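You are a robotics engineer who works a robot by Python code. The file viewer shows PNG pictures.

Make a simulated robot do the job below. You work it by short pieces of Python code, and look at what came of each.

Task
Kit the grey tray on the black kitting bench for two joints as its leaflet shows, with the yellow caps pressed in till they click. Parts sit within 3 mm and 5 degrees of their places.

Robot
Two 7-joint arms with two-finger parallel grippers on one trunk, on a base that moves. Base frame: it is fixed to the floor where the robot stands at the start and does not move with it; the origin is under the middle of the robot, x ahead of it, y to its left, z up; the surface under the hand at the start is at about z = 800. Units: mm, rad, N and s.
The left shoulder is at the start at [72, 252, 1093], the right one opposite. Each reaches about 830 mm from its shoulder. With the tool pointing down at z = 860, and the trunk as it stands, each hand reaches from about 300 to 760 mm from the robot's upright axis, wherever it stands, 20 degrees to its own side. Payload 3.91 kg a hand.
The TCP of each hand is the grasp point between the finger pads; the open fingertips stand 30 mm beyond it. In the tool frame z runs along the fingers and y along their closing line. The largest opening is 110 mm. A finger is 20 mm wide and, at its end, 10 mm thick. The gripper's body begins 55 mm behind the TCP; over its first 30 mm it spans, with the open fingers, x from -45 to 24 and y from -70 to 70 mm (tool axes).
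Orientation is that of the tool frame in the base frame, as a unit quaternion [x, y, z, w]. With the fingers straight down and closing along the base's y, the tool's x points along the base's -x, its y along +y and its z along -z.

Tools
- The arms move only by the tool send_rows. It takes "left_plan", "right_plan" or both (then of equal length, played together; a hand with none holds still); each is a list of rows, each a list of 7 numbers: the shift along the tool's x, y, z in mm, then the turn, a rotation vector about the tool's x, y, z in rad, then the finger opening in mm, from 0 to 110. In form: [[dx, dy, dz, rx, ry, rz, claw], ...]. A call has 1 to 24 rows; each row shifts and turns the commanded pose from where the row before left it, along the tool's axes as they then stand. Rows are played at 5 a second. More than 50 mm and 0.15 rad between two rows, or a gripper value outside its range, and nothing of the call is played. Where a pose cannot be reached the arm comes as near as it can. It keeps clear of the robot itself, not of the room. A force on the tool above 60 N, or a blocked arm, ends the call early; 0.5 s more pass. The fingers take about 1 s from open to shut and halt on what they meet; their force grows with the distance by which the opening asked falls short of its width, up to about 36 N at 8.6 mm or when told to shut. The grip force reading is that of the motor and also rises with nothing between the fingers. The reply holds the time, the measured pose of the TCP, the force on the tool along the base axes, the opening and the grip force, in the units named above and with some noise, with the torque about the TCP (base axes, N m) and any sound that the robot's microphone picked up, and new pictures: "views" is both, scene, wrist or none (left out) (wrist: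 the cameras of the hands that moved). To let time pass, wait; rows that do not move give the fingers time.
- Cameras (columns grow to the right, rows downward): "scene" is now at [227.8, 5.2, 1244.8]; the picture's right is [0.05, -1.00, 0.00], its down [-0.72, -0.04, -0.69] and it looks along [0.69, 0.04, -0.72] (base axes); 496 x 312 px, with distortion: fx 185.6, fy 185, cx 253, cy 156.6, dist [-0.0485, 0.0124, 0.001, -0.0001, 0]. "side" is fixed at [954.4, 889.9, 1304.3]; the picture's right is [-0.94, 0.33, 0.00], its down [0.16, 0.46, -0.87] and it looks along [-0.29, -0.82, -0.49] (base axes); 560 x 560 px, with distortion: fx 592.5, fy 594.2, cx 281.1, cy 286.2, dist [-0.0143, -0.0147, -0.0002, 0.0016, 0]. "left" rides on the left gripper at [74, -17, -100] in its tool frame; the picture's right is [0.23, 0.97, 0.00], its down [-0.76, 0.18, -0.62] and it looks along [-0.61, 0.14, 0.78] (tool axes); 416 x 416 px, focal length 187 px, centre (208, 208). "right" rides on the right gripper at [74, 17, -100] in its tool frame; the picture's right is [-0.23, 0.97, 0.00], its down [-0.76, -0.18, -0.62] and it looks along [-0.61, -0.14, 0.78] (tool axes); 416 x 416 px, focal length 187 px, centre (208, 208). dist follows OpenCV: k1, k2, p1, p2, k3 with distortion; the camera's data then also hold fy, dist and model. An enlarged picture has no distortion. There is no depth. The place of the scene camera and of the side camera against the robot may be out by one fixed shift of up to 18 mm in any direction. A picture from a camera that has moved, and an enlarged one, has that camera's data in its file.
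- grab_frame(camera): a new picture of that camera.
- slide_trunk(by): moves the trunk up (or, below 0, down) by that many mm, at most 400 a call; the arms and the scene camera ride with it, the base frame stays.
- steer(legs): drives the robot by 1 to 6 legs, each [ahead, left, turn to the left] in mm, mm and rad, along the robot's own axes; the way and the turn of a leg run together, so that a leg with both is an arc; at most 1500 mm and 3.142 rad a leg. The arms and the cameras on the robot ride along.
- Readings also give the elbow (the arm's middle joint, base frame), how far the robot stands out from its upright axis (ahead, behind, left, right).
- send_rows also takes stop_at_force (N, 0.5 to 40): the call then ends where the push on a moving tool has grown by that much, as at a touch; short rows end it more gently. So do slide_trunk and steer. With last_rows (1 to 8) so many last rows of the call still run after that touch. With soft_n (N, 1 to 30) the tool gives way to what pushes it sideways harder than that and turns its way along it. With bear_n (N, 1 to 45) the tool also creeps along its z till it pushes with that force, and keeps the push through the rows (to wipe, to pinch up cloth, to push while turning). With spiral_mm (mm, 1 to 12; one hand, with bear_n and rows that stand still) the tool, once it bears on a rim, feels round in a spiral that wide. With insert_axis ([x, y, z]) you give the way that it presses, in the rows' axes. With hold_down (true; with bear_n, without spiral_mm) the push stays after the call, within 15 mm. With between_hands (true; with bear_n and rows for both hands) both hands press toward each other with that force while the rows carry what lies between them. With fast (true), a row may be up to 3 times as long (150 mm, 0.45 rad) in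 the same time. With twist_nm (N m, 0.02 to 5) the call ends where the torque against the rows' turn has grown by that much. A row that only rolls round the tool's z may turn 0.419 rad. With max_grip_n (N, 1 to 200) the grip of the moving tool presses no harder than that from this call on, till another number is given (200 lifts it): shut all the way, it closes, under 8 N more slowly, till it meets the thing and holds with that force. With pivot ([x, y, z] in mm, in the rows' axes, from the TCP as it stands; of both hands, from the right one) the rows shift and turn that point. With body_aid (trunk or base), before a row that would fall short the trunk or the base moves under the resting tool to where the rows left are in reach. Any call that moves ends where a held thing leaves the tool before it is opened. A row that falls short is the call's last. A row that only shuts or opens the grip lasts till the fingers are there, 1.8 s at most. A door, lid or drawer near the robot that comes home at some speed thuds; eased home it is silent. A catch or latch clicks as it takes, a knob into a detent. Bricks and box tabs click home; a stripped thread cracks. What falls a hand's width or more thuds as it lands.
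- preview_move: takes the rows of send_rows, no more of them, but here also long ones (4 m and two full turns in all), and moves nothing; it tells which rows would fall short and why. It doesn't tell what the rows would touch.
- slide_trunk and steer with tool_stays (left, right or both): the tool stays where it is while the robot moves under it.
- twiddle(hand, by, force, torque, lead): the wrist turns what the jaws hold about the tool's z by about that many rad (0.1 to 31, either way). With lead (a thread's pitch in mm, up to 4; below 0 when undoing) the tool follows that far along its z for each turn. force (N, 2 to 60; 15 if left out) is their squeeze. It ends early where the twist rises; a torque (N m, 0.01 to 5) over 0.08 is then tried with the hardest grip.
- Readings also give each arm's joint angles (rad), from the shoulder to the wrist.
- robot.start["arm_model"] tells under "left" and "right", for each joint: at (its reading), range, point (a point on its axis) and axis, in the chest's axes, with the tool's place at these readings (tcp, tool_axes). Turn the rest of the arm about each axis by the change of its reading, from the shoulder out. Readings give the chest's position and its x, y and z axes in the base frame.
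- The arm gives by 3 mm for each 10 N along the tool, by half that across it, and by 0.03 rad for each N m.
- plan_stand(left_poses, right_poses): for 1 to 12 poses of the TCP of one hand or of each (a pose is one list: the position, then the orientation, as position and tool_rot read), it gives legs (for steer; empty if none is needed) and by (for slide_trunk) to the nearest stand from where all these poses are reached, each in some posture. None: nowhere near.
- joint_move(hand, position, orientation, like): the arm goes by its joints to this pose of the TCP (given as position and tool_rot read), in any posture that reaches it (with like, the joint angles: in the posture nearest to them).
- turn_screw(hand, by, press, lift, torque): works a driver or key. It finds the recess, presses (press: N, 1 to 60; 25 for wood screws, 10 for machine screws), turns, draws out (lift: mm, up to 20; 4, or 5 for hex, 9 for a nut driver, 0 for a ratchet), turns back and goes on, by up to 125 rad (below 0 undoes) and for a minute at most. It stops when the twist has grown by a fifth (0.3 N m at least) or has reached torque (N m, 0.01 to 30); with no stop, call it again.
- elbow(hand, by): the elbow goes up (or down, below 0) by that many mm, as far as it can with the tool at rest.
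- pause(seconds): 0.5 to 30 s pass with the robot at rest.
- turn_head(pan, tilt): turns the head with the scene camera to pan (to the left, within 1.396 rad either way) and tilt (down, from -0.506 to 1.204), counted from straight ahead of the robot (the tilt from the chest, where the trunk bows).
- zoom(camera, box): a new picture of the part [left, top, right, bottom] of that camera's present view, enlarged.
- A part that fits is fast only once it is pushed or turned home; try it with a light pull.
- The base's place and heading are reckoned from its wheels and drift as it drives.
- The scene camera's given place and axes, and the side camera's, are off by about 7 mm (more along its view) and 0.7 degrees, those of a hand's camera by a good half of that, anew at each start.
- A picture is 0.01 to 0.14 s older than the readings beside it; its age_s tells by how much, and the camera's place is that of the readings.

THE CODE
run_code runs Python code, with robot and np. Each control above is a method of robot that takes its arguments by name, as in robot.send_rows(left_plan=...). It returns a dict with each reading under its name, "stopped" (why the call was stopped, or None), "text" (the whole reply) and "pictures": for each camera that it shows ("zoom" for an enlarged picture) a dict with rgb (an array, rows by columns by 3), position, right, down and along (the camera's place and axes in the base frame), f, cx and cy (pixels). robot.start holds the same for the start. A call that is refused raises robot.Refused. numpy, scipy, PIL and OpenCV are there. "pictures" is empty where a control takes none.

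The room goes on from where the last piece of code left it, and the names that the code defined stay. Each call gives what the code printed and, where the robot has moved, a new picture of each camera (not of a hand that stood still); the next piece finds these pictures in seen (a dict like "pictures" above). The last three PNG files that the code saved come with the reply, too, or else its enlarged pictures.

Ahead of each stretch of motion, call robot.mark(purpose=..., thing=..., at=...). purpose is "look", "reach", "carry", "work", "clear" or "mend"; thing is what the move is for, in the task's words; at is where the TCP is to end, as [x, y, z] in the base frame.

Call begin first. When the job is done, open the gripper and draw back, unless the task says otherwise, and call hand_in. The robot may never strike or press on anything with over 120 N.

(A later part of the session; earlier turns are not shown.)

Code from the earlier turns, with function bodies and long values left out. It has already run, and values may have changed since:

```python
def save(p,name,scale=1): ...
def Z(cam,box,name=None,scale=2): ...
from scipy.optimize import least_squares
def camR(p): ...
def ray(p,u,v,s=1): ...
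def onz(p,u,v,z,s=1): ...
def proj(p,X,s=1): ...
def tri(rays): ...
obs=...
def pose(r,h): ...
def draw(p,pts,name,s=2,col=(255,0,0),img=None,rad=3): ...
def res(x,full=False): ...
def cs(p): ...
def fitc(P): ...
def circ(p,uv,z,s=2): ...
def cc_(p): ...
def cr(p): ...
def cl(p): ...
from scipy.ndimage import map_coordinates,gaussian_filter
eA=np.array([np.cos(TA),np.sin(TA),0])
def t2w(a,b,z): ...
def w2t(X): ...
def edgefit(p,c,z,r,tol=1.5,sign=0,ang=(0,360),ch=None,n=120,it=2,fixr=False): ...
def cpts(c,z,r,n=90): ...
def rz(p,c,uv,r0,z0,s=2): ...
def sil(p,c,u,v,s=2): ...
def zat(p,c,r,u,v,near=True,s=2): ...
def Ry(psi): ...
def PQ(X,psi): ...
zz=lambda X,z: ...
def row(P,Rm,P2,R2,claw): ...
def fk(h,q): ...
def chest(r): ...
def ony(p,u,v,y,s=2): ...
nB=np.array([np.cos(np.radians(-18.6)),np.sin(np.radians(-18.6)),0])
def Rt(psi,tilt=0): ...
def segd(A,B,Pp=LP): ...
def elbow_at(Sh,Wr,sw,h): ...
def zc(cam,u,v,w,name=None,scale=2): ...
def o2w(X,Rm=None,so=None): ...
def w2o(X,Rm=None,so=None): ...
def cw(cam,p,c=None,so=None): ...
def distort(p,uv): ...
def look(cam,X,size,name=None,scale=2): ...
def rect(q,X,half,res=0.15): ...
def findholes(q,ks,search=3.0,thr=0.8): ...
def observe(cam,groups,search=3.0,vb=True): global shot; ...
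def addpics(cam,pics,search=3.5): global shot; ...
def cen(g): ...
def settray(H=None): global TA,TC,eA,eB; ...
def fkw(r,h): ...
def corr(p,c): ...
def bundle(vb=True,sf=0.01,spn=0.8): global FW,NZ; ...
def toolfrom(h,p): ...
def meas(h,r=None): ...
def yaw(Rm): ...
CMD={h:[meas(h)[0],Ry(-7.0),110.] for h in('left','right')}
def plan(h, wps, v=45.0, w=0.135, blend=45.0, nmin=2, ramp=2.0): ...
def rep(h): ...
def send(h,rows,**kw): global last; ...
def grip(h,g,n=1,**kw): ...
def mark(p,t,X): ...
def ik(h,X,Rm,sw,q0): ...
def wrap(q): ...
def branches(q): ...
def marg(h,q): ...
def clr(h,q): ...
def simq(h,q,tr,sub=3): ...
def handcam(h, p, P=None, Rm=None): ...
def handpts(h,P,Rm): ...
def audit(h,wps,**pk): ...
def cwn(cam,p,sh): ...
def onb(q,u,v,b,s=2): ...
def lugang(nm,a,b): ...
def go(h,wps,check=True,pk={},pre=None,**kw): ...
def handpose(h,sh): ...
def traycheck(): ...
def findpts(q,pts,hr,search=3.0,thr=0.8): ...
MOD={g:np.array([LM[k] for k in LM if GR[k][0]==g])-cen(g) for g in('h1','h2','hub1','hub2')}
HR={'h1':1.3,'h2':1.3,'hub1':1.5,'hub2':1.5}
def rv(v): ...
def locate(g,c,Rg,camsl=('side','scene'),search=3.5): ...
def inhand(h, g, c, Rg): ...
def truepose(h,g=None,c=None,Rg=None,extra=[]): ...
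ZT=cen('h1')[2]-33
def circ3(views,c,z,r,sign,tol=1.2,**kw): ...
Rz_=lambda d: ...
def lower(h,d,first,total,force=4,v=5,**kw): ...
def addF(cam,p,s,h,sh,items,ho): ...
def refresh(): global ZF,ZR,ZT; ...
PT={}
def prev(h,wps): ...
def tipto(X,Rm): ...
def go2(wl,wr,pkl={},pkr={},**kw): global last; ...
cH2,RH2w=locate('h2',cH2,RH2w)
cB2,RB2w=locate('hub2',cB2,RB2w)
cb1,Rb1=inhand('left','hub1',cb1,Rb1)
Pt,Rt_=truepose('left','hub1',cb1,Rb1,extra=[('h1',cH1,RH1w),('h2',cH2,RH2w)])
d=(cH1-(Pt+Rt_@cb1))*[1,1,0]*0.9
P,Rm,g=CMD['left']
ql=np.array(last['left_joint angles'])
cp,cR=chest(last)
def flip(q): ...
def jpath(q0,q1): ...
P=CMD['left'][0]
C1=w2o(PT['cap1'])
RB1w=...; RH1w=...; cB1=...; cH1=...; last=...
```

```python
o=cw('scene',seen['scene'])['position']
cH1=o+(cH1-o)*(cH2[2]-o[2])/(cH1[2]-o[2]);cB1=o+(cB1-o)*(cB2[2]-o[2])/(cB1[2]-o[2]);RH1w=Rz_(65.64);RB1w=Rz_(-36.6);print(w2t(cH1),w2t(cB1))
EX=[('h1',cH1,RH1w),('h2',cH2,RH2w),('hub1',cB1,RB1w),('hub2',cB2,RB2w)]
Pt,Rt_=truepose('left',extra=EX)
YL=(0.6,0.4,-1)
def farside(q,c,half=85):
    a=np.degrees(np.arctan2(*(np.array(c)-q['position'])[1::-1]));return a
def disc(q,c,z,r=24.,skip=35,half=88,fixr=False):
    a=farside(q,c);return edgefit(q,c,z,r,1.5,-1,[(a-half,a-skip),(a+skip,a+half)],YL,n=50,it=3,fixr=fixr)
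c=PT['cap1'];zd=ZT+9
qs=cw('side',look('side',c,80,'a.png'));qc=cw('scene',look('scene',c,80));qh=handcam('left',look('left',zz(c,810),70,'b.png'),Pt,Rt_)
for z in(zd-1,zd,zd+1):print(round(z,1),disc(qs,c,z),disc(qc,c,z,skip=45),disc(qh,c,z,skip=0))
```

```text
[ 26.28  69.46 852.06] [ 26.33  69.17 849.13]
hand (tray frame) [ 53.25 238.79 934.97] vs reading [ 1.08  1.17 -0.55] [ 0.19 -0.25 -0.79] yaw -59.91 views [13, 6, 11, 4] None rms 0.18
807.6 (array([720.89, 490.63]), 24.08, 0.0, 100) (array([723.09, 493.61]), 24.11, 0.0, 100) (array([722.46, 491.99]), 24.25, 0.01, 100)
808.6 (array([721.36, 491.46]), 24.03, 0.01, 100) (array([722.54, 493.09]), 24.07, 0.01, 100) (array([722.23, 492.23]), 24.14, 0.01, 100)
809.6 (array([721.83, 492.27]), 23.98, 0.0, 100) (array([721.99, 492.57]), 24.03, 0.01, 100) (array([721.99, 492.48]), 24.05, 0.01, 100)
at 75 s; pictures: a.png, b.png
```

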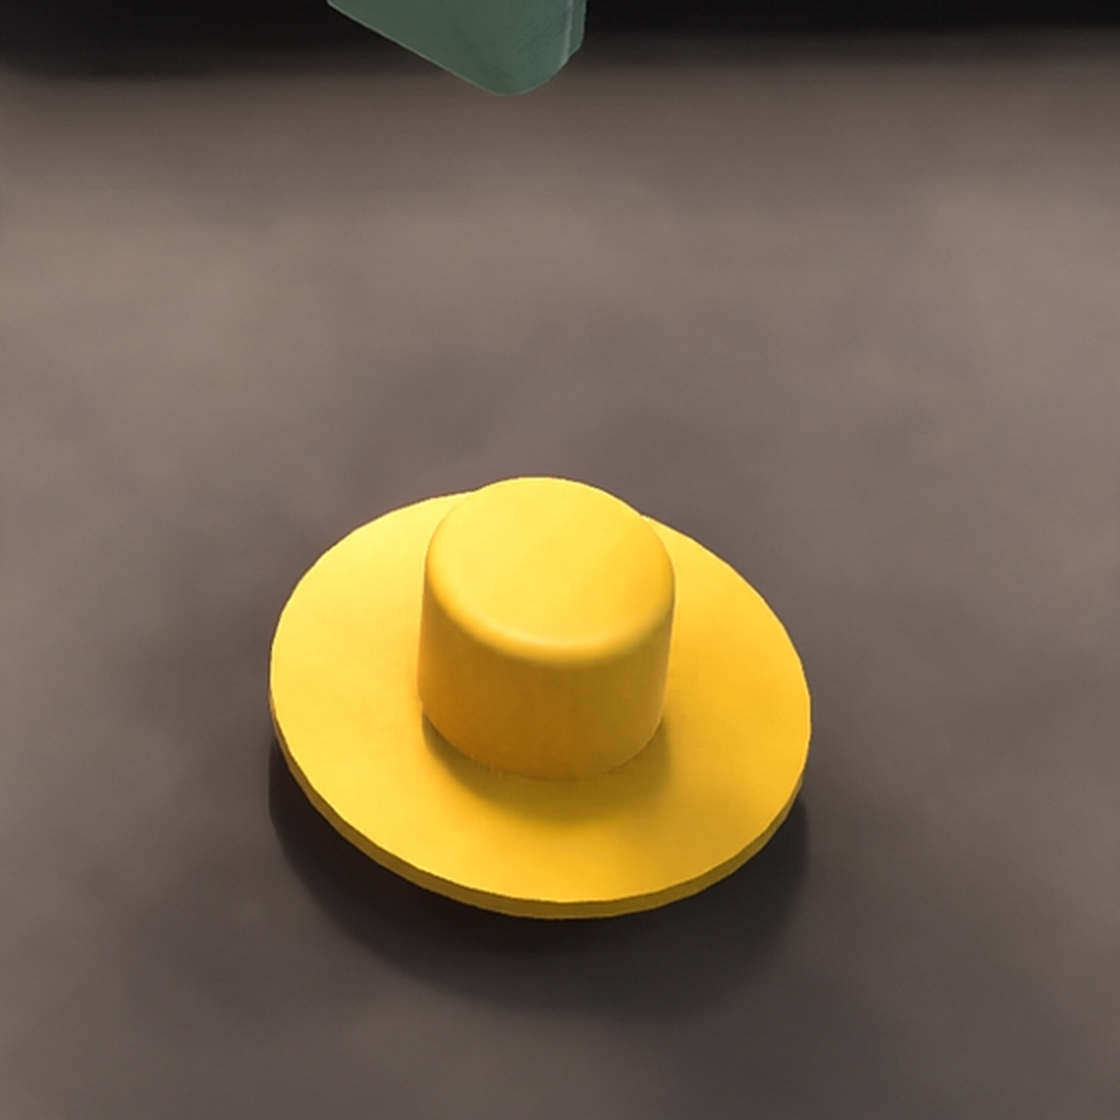

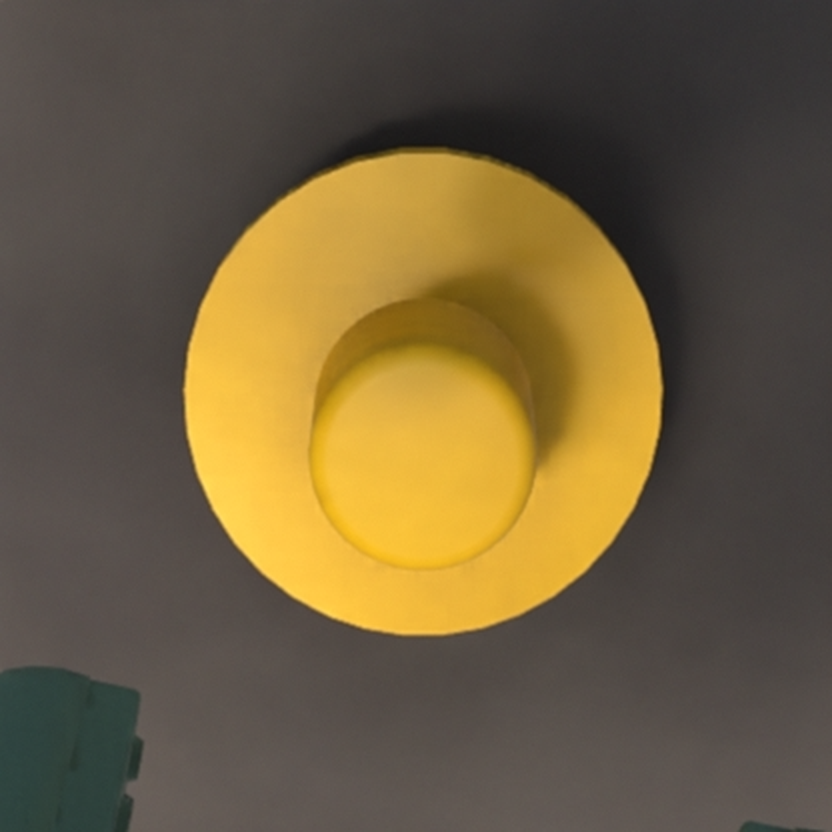

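```python
def yel(q):
    im=np.asarray(q['rgb'],float);return gaussian_filter(np.clip(((im[...,0]-im[...,2])/(im[...,0]+im[...,2]+25)-0.12)/0.25,0,1)*(im[...,0]>im[...,1]*0.99),0.7)
def discfit(qs,c,tol=2.5,fixz=False,vb=True):
    c=np.array(c,float);gs=[yel(q) for q in qs]
    for it in range(3):
        ob=[]
        for q,g in zip(qs,gs):
            O=[];D=[];DZ=[]
            for t in np.radians(np.arange(0,360,3)):
                n=np.array([np.cos(t),np.sin(t),0]);dz=-2.1 if n@(q['position']-c-24*n)>0 else 0
                rs=np.linspace(24-tol,24+tol,51);X=c+rs[:,None]*n+[0,0,dz];uv=proj(q,X)-.5
                if uv.min()<1 or uv[:,0].max()>g.shape[1]-2 or uv[:,1].max()>g.shape[0]-2:continue
                v=map_coordinates(g,[uv[:,1],uv[:,0]],order=1)
                if v[:5].mean()>.6 and v[-5:].mean()<.45:
                    i=np.argmin(np.gradient(v));D.append(X[i]-q['position']);DZ.append(dz)
            if len(D)>5:ob.append((q['position'],np.array(D),np.array(DZ)))
        z0=c[2]
        def f(x):return np.concatenate([np.linalg.norm((o+D*((x[2]+DZ-o[2])/D[:,2])[:,None])[:,:2]-x[:2],axis=1)-24.0 for o,D,DZ in ob]+[[(x[2]-z0)*(.2 if fixz else 0)]*2000])
        s=least_squares(f,c,loss='cauchy',f_scale=0.15);c=s.x;tol=1.2
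    if vb:print('disc',c,'tray',w2t(c),[len(o[1]) for o in ob],np.median(np.abs(s.fun[:-2000])).round(2))
    return c
K1=np.array([721.9,492.45,809.8]);discfit([qs,qc,qh],K1+[.8,-.6,.5])
X=CMD['left'][0]+(K1+[-0.3,0,31.7]-Pt)
mark('reach','yellow cap',X)
if go('left',[(X,None,34)],pk=dict(v=25)):
    P,Rm=o2w(*meas('left'));qh=handcam('left',look('left',K1,70,'b.png'),P,Rm);c=discfit([qh],K1);ck=Rm.T@(c-P);print('in tool',ck)
    if np.abs(ck[:2]).max()<2 and 30.5<ck[2]<33:
        grip('left',0,2)
    look('side',K1,80,'a.png')
```

```text
disc [722.07 492.75 810.48] tray [ 53.61 239.2  810.48] [113, 83, 120] 0.19
left t 76.4 P [720.37 495.96 841.04] d [ 0.57  0.39 -0.49] rot err [-1.25  1.21  1.77] yaw -59.9 F [0.3, 0.5, 0.0] T [0.0, 0.03, -0.01] w 35.9 gf 0.0
   q [1.744, 1.033, -1.888, 1.887, 1.332, -1.164, -0.007] elbow [552.2, 721.2, 1157.1] leaflet 517 chest [281.4, 229.6, 1207.1] stop None
    ["left joints allow a turn about the tool's z of: [2.967, -2.967]"]
disc [721.61 492.46 809.12] tray [ 53.25 238.78 809.12] [72] 0.05
in tool [ 0.14  0.78 31.92]
left t 77.1 P [720.42 496.06 841.04] d [ 0.62  0.49 -0.49] rot err [-1.25  1.21  1.77] yaw -59.9 F [0.3, 0.5, -0.7] T [-0.01, -0.01, -0.04] w 20.4 gf 35.4
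   q [1.744, 1.033, -1.888, 1.887, 1.332, -1.164, -0.007] elbow [552.2, 721.2, 1157.1] leaflet 517 chest [281.4, 229.6, 1207.1] stop None
    ["left joints allow a turn about the tool's z of: [2.967, -2.967]"]
at 77 s; pictures: scene, left, side, b.png, a.png
```

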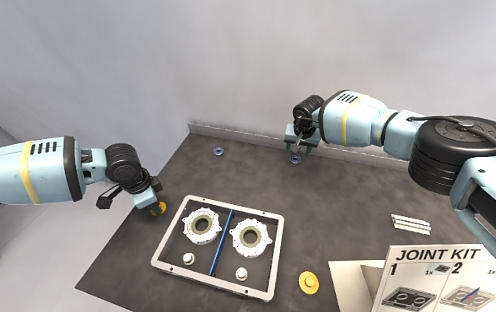

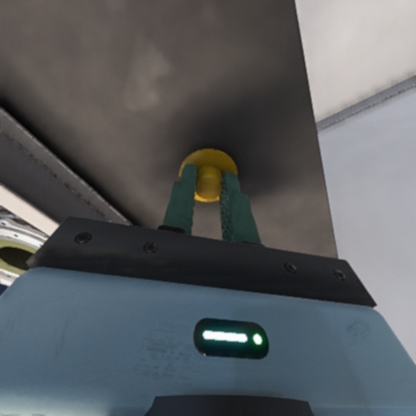

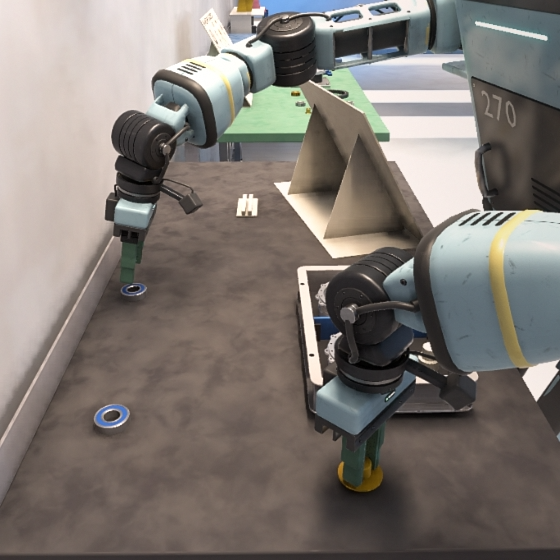

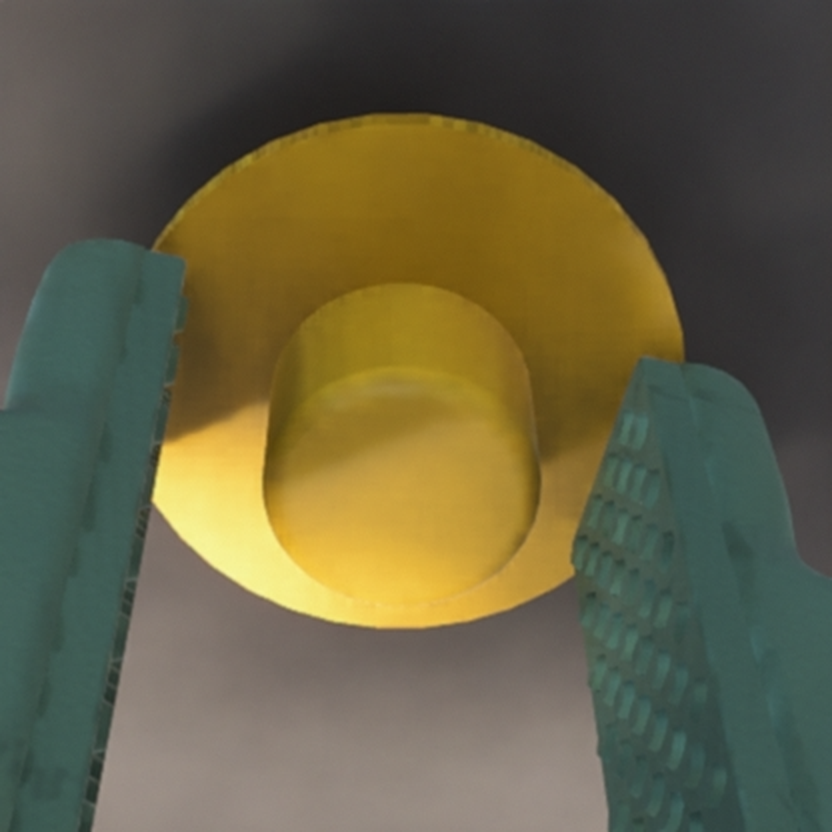

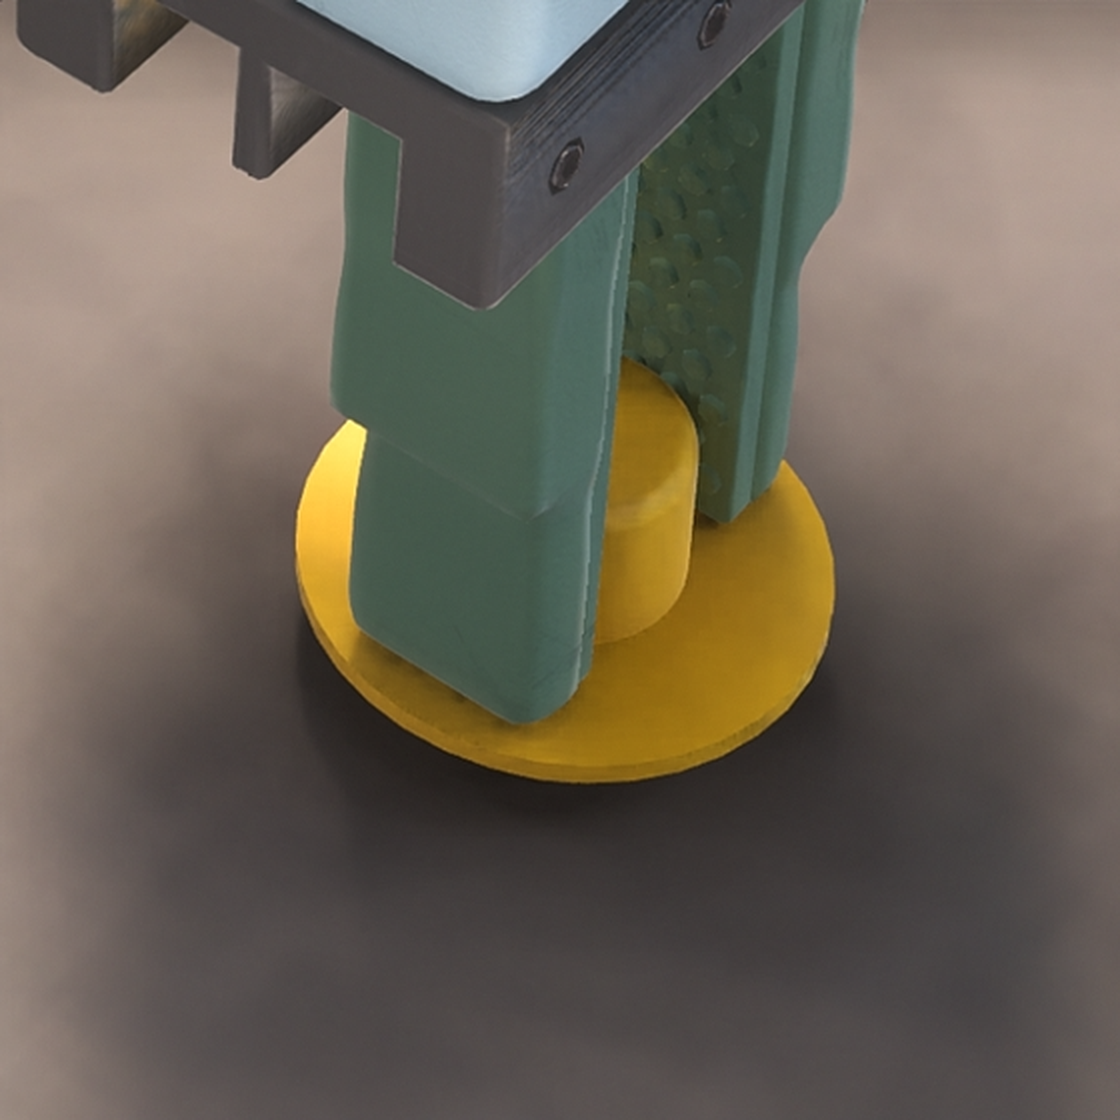

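```python
XG=w2o(zz(cB1,882))-[1,0.5,0];RG=Ry(-75);P=CMD['left'][0]
wps=[(zz(P,890),None,None),(zz(P,922)+[-10,-22,0],None,None),(zz(XG,922),RG,None),(zz(XG,896),RG,None)]
audit('left',wps,blend=20,v=35)
mark('carry','yellow cap',XG)
def capnow():
    Pt,Rt_=truepose('left',extra=EX);c0=Pt+Rt_@[0,0,32]
    qh=handcam('left',look('left',c0,90,'b.png'),Pt,Rt_);qs=cw('side',look('side',c0,100,'a.png'))
    c1=discfit([qh],c0);print('in tool',Rt_.T@(c1-Pt));c=discfit([qh,qs],c1);return Pt,Rt_,c
if go('left',wps,pk=dict(blend=20,v=35)):
    Pt,Rt_,c=capnow();print('hub',w2t(cB1))
```

```text
rows 10 hand-leaflet 293 max a 604 arm-leaflet 367 joint margin 0.35 end q [ 1.81  0.71 -1.84  2.14  1.32 -1.33  0.28]
left t 79.5 P [643.49 341.31 895.49] d [-0.04 -0.82 -0.51] rot err [-1.02 -0.57  1.06] yaw -74.9 F [0.2, 0.5, -0.3] T [-0.01, -0.01, 0.03] w 20.4 gf 36.2
   q [1.813, 0.717, -1.843, 2.149, 1.319, -1.332, 0.286] elbow [620.7, 638.9, 1164.6] leaflet 366 chest [282.1, 228.7, 1207.1] stop None
    ["left joints allow a turn about the tool's z of: [3.316, -2.793]"]
hand (tray frame) [ 25.44  69.02 896.52] vs reading [0.15 1.44 1.02] [-0.57  0.77 -0.44] yaw -75.0 views [1, 12, 3, 5] None rms 0.28
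disc [644.21 338.5  864.58] tray [ 25.53  68.71 864.58] [76] 0.1
in tool [-0.26 -0.08 31.93]
disc [644.33 338.37 864.32] tray [ 25.67  68.62 864.32] [75, 53] 0.13
hub [ 26.33  69.17 849.13]
at 80 s; pictures: scene, left, side, b.png, a.png
```

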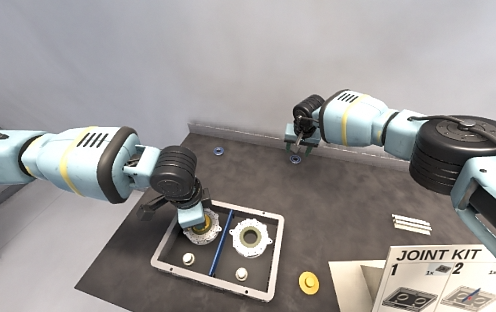

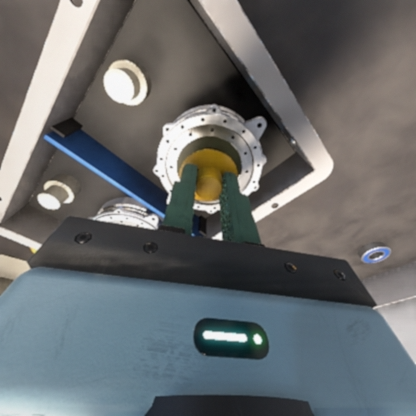

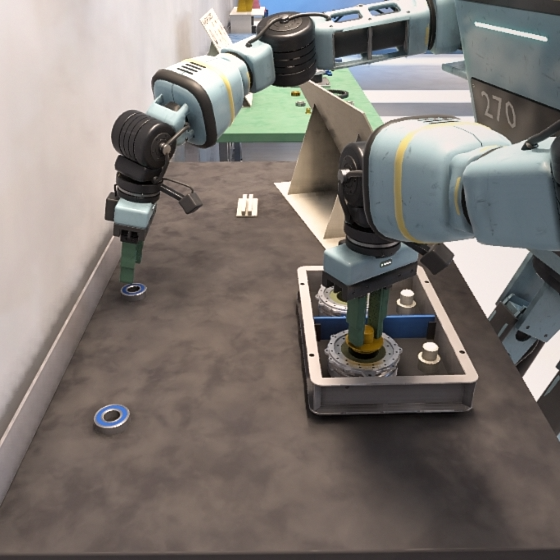

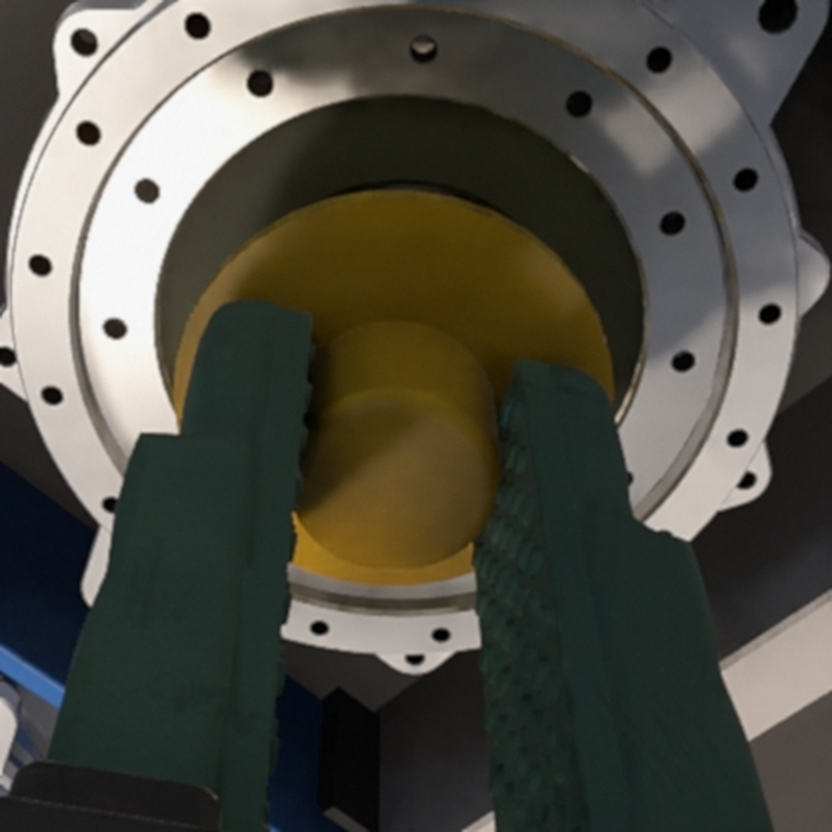

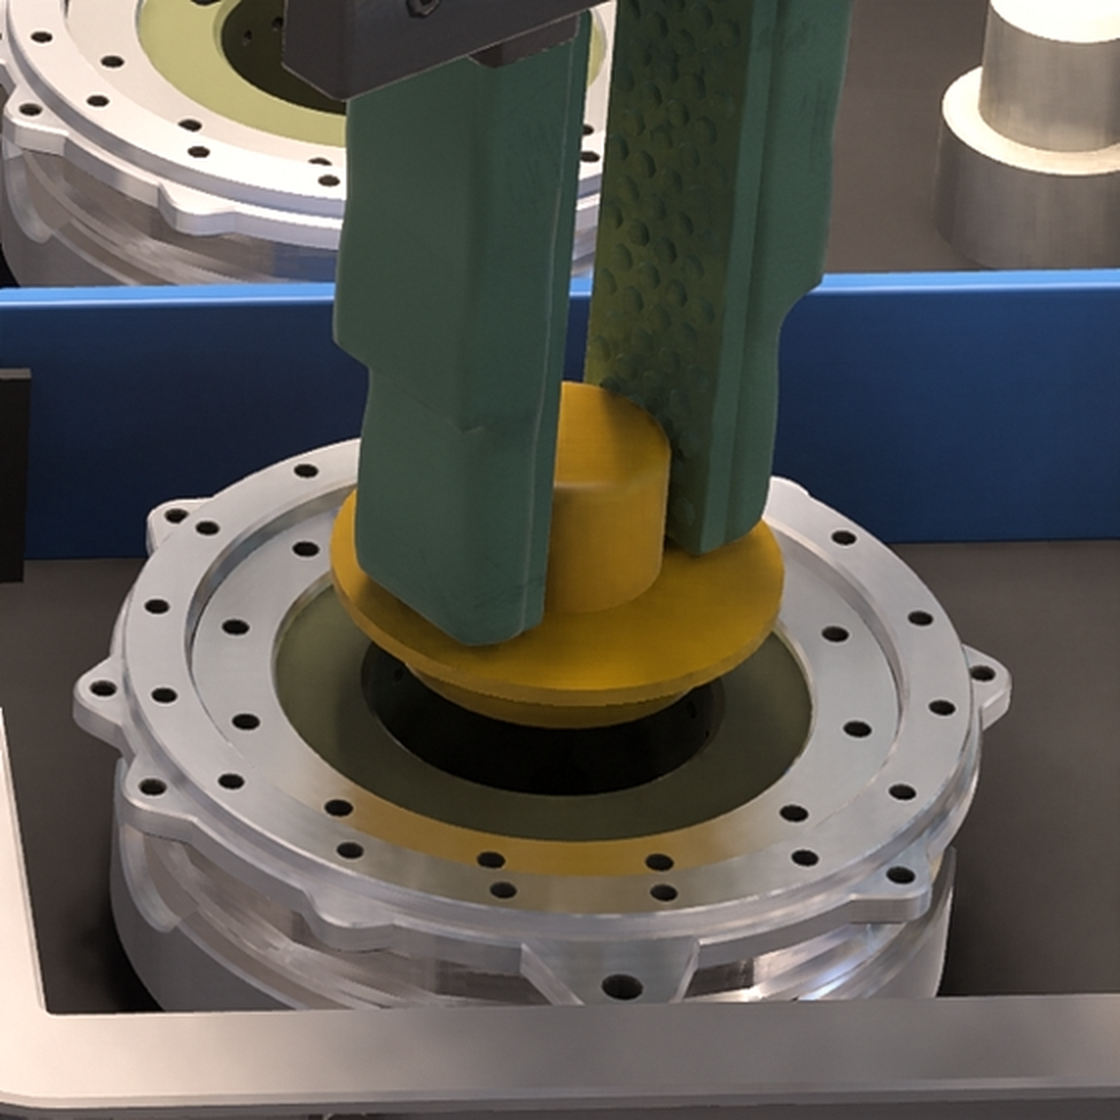

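```python
d=(cB1-0.1*eA-c)*[1,1,0]
mark('work','yellow cap',CMD['left'][0]+d-[0,0,15])
lower('left',d,4,26,force=28,v=2.5)
print(last['text'])
Pt,Rt_,c=capnow();traycheck();
```

```text
left t 82.3 P [643.94 342.32 883.08] d [-0.28 -0.17  0.  ] rot err [-1.27 -0.06  1.62] yaw -74.9 F [-1.9, 1.3, 0.2] T [0.0, 0.03, 0.02] w 20.4 gf 35.9
   q [1.782, 0.714, -1.848, 2.128, 1.29, -1.319, 0.278] elbow [620.4, 638.1, 1155.6] leaflet 367 chest [281.8, 228.7, 1206.8] stop stopped in row 11 (left hand): the force on the tool changed by as much as was asked; the commanded pose now lies on the row's line, as far along as the tool got
    ["left joints allow a turn about the tool's z of: [3.316, -2.793]", 'heard: snap', "stopped in row 11 (left hand): the force on the tool changed by as much as was asked; the commanded pose now lies on the row's line, as far along as the tool got"]
   sank 12.92223863596746
t: 82.3
left_position: [643.6, 342.3, 883.4]
left_tool_rot: [0.608, 0.794, 0.0, 0.001]
left_contact_force: [-1.9, 1.3, 0.2]
left_wrist_torque: [0.0, 0.03, 0.02]
left_grip_width: 20.4
left_grasp_force: 35.9
left_joint angles: [1.782, 0.714, -1.848, 2.128, 1.29, -1.319, 0.278]
left_elbow: [620.4, 638.1, 1155.6]
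right_position: [894.5, 17.5, 874.1]
right_tool_rot: [0.152, 0.983, -0.015, 0.105]
right_contact_force: [-0.3, 0.0, 0.5]
right_wrist_torque: [0.0, 0.04, -0.01]
right_grip_width: 59.3
right_grasp_force: 0.1
right_joint angles: [1.796, 0.19, -1.874, 0.869, -1.621, 1.114, -2.217]
right_elbow: [594.2, -99.0, 1152.4]
left joints allow a turn about the tool's z of: [3.316, -2.793]
trunk travel left (down, up): [-457.0, 57.0]
robot x, y, heading: [256.5, 227.9, -0.119]
stands out: [693.0, 280.0, 519.0, 365.0]
chest position: [281.8, 228.7, 1206.8]
chest axes: [[0.9353, -0.1152, -0.3346], [0.1222, 0.9925, 0.0], [0.3321, -0.0409, 0.9424]]
head pan, tilt: [0.052, 0.81]
heard: snap
stopped in row 11 (left hand): the force on the tool changed by as much as was asked; the commanded pose now lies on the row's line, as far along as the tool got
hand (tray frame) [ 26.26  69.68 883.08] vs reading [0.68 0.81 0.  ] [ 0.13 -0.38 -1.72] yaw -75.04 views [1, 13, 6] None rms 0.26
disc [645.08 339.14 852.49] tray [ 26.16  69.58 852.49] [77] 0.06
in tool [ 0.01 -0.15 30.59]
disc [645.3  338.87 851.76] tray [ 26.45  69.38 851.76] [76, 47] 0.1
hFL [ 0.09 -0.08]; hFR [ 0.13 -0.11]; hNL [ 0.1  -0.06];
at 82 s; pictures: scene, left, side, b.png, a.png
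```

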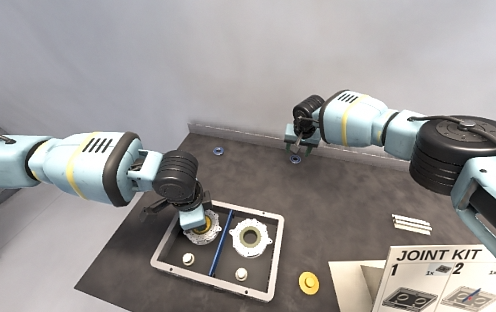

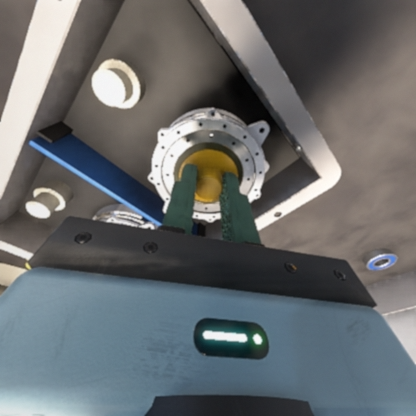

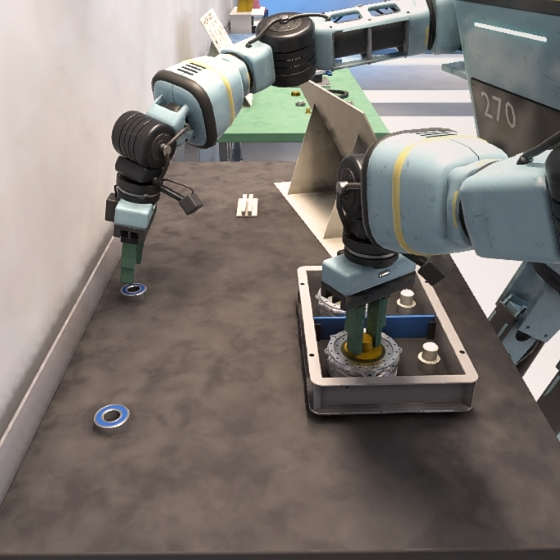

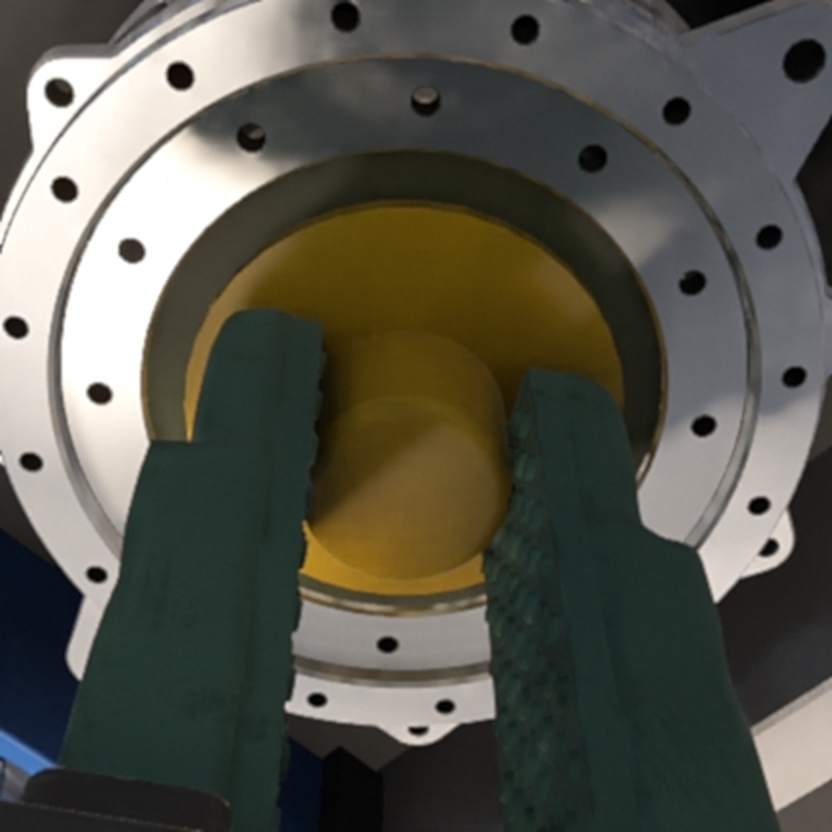

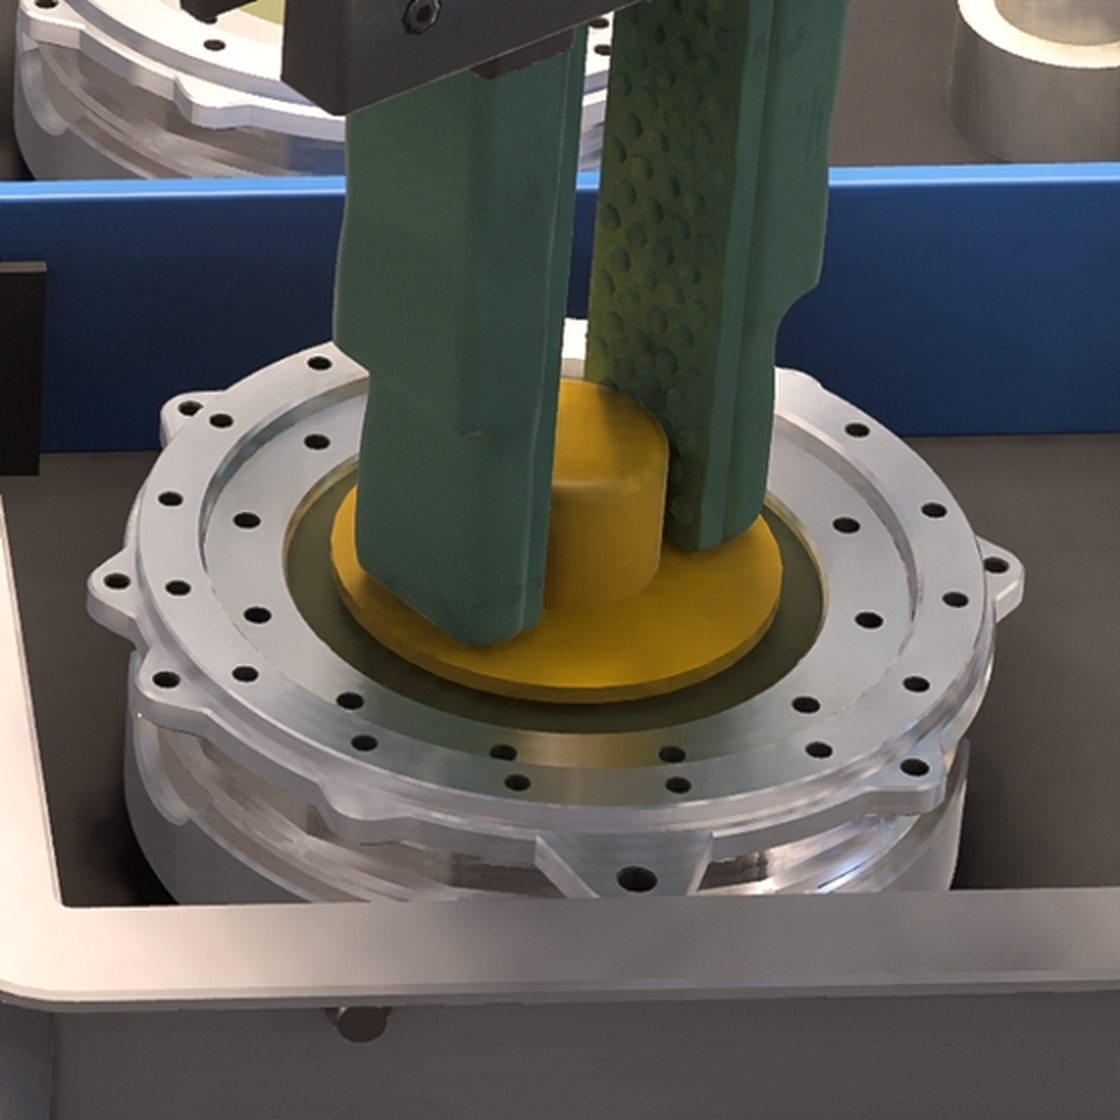

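```python
def holeshift(g,c,Rg):
    q=cw('side',look('side',c,115));pts=c+MOD[g]@Rg.T;idx,uv=findpts(q,pts,HR[g],5)
    dz=[(uv[i][1]-proj(q,pts[k])[1])/(proj(q,pts[k]+[0,0,1])[1]-proj(q,pts[k])[1]) for i,k in enumerate(idx)];print(g,'rise',np.round(dz,2))
holeshift('hub1',cB1,RB1w)
P=CMD['left'][0];mark('work','yellow cap',P+[0,0,2.2])
go('left',[(P+[0,0,2.2],None,None)])
holeshift('hub1',cB1,RB1w);holeshift('h1',cH1,RH1w);Pt,Rt_,c=capnow()
```

```text
hub1 rise [0.4  0.41 0.35 0.07 0.12 0.14 0.16]
left t 82.8 P [643.87 342.6  883.4 ] d [-0.34  0.11 -1.88] rot err [-2.33  1.01  1.74] yaw -74.9 F [-0.9, 0.3, -2.3] T [0.0, 0.04, -0.04] w 20.4 gf 36.1
   q [1.782, 0.716, -1.848, 2.131, 1.29, -1.319, 0.279] elbow [620.4, 638.1, 1155.6] leaflet 368 chest [282.5, 228.7, 1207.0] stop None
    ["left joints allow a turn about the tool's z of: [3.316, -2.793]"]
hub1 rise [0.31 0.33 0.27 0.07 0.12 0.14 0.15]
h1 rise [0.23 0.23 0.23 0.3  0.34 0.32 0.34 0.33 0.32 0.27 0.26 0.27 0.26]
hand (tray frame) [ 26.23  69.73 883.11] vs reading [ 0.73  0.6  -0.28] [ 0.28 -0.96 -2.22] yaw -75.06 views [1, 13, 6] None rms 0.28
disc [645.02 339.18 852.51] tray [ 26.1   69.6  852.51] [77] 0.05
in tool [ 0.02 -0.17 30.6 ]
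disc [645.29 338.88 851.72] tray [ 26.44  69.4  851.72] [76, 47] 0.13
at 83 s; pictures: scene, side, b.png, a.png
```

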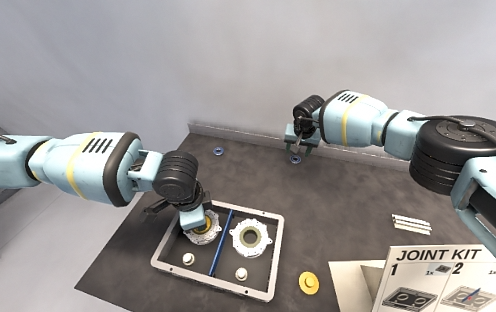

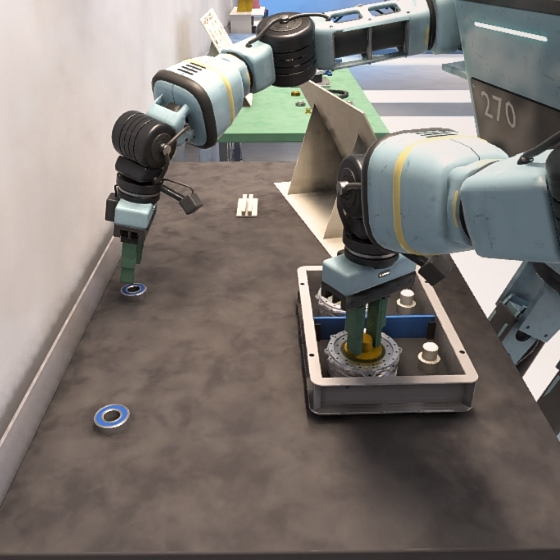

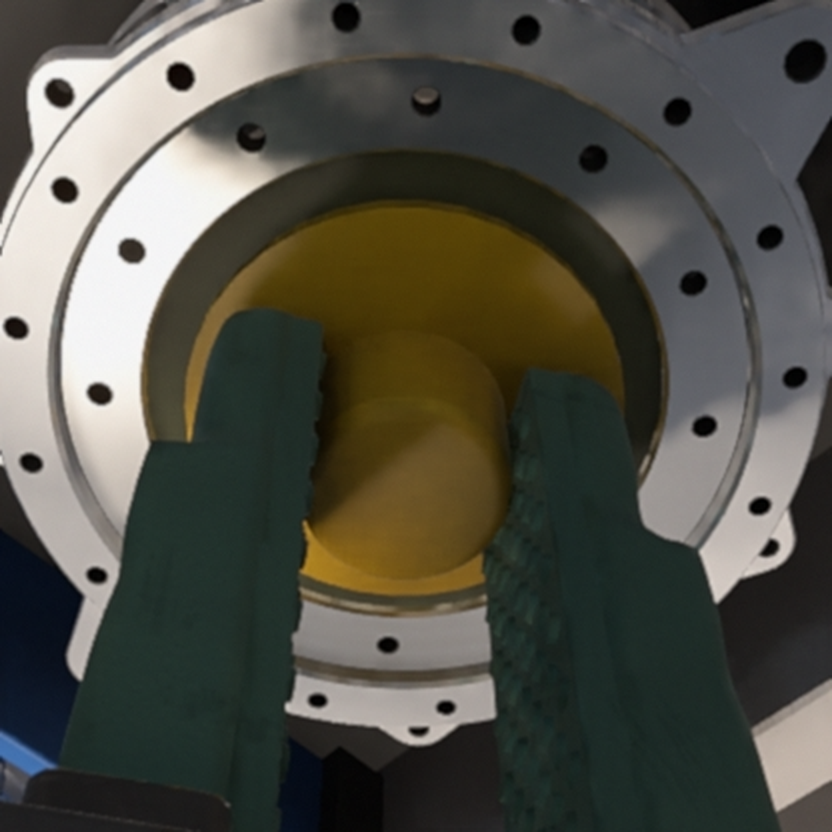

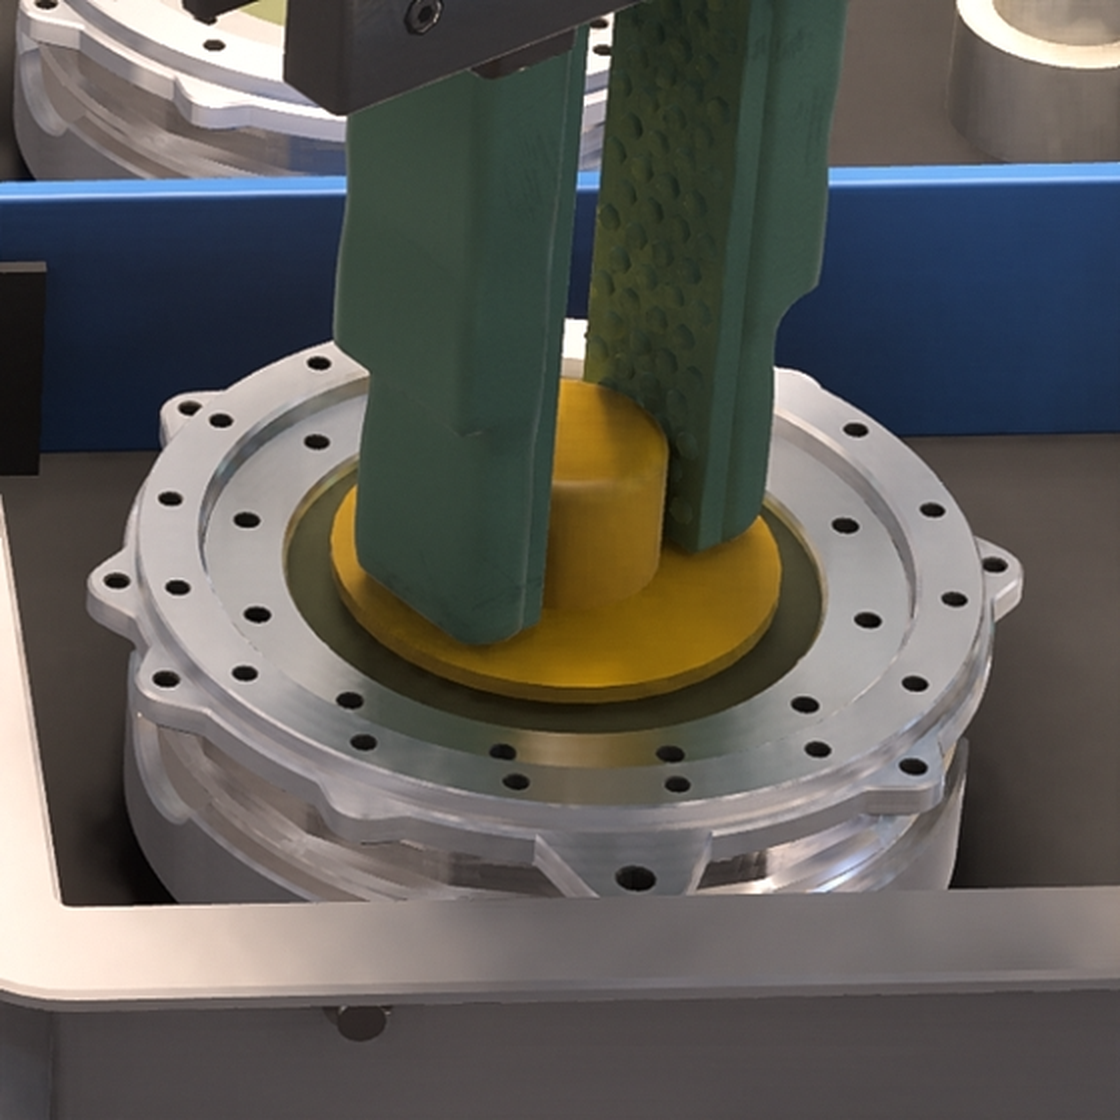

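```python
qc=cw('scene',look('scene',PT['cap2'],80));f=disc(qc,PT['cap2'],809.8,skip=30);print(f);K2=zz(f[0],809.8)
pl=look('scene',(497,8,1066),120,'c.png',2);print(proj(cw('scene',pl),[498.6,8.7,1066],2))
P=CMD['left'][0]
mark('clear','yellow cap',P+[0,0,35]);grip('left',36)
RK=Rt(-94,7);XK=tipto(K2+[0,0,2.8]+[0,-0.8,0],RK)
wps=[(zz(P,922),None,36),(zz(XK,922)+[12,45,0],RK,36),(XK+[0,0,35],RK,36)]
audit('left',wps+[(XK,RK,36)],blend=22);print(prev('left',wps+[(XK,RK,36)]))
mark('reach','yellow cap',XK)
if go('left',wps,pk=dict(blend=22)):
    P,Rm=o2w(*meas('left'));qh=handcam('left',look('left',K2,70,'b.png'),P,Rm);c=discfit([qh],K2);print('cap by hand',c,'by scene',K2,disc(qh,K2,809.8,skip=30))
```

```text
(array([495.02,  69.71]), 24.01, 0.05, 100)
[482.46 301.2 ]
left t 83.4 P [643.77 342.43 884.14] d [-0.44 -0.06 -1.14] rot err [-1.89  0.48  1.57] yaw -74.9 F [-0.8, -0.9, -0.4] T [-0.01, 0.0, -0.02] w 35.3 gf 0.0
   q [1.784, 0.716, -1.847, 2.131, 1.292, -1.321, 0.278] elbow [618.5, 638.7, 1159.4] leaflet 368 chest [282.2, 228.7, 1207.1] stop None
    ["left joints allow a turn about the tool's z of: [3.316, -2.793]"]
rows 11 hand-leaflet 30 max a 584 arm-leaflet 93 joint margin 0.28 end q [ 1.62 -0.13 -1.88  1.8   1.16 -1.28  0.5 ]
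every row is in reach
left t 86.0 P [494.01  76.03 876.22] d [-0.82 -0.38 -1.16] rot err [ 1.63  1.78 -1.49] yaw -94.1 F [0.3, -0.1, 0.2] T [0.02, -0.04, 0.0] w 35.3 gf 0.0
   q [1.662, -0.119, -1.817, 1.848, 1.215, -1.33, 0.51] elbow [635.9, 370.9, 1115.5] leaflet 93 chest [282.1, 229.0, 1207.6] stop None
    ["left joints allow a turn about the tool's z of: [3.491, -2.967]"]
disc [493.55  69.41 810.25] tray [ -37.62 -233.15  810.25] [120] 0.05
cap by hand [493.55  69.41 810.25] by scene [495.02  69.71 809.8 ] (array([493.57,  69.21]), 23.89, 0.0, 100)
at 86 s; pictures: scene, left, side, c.png, b.png
```

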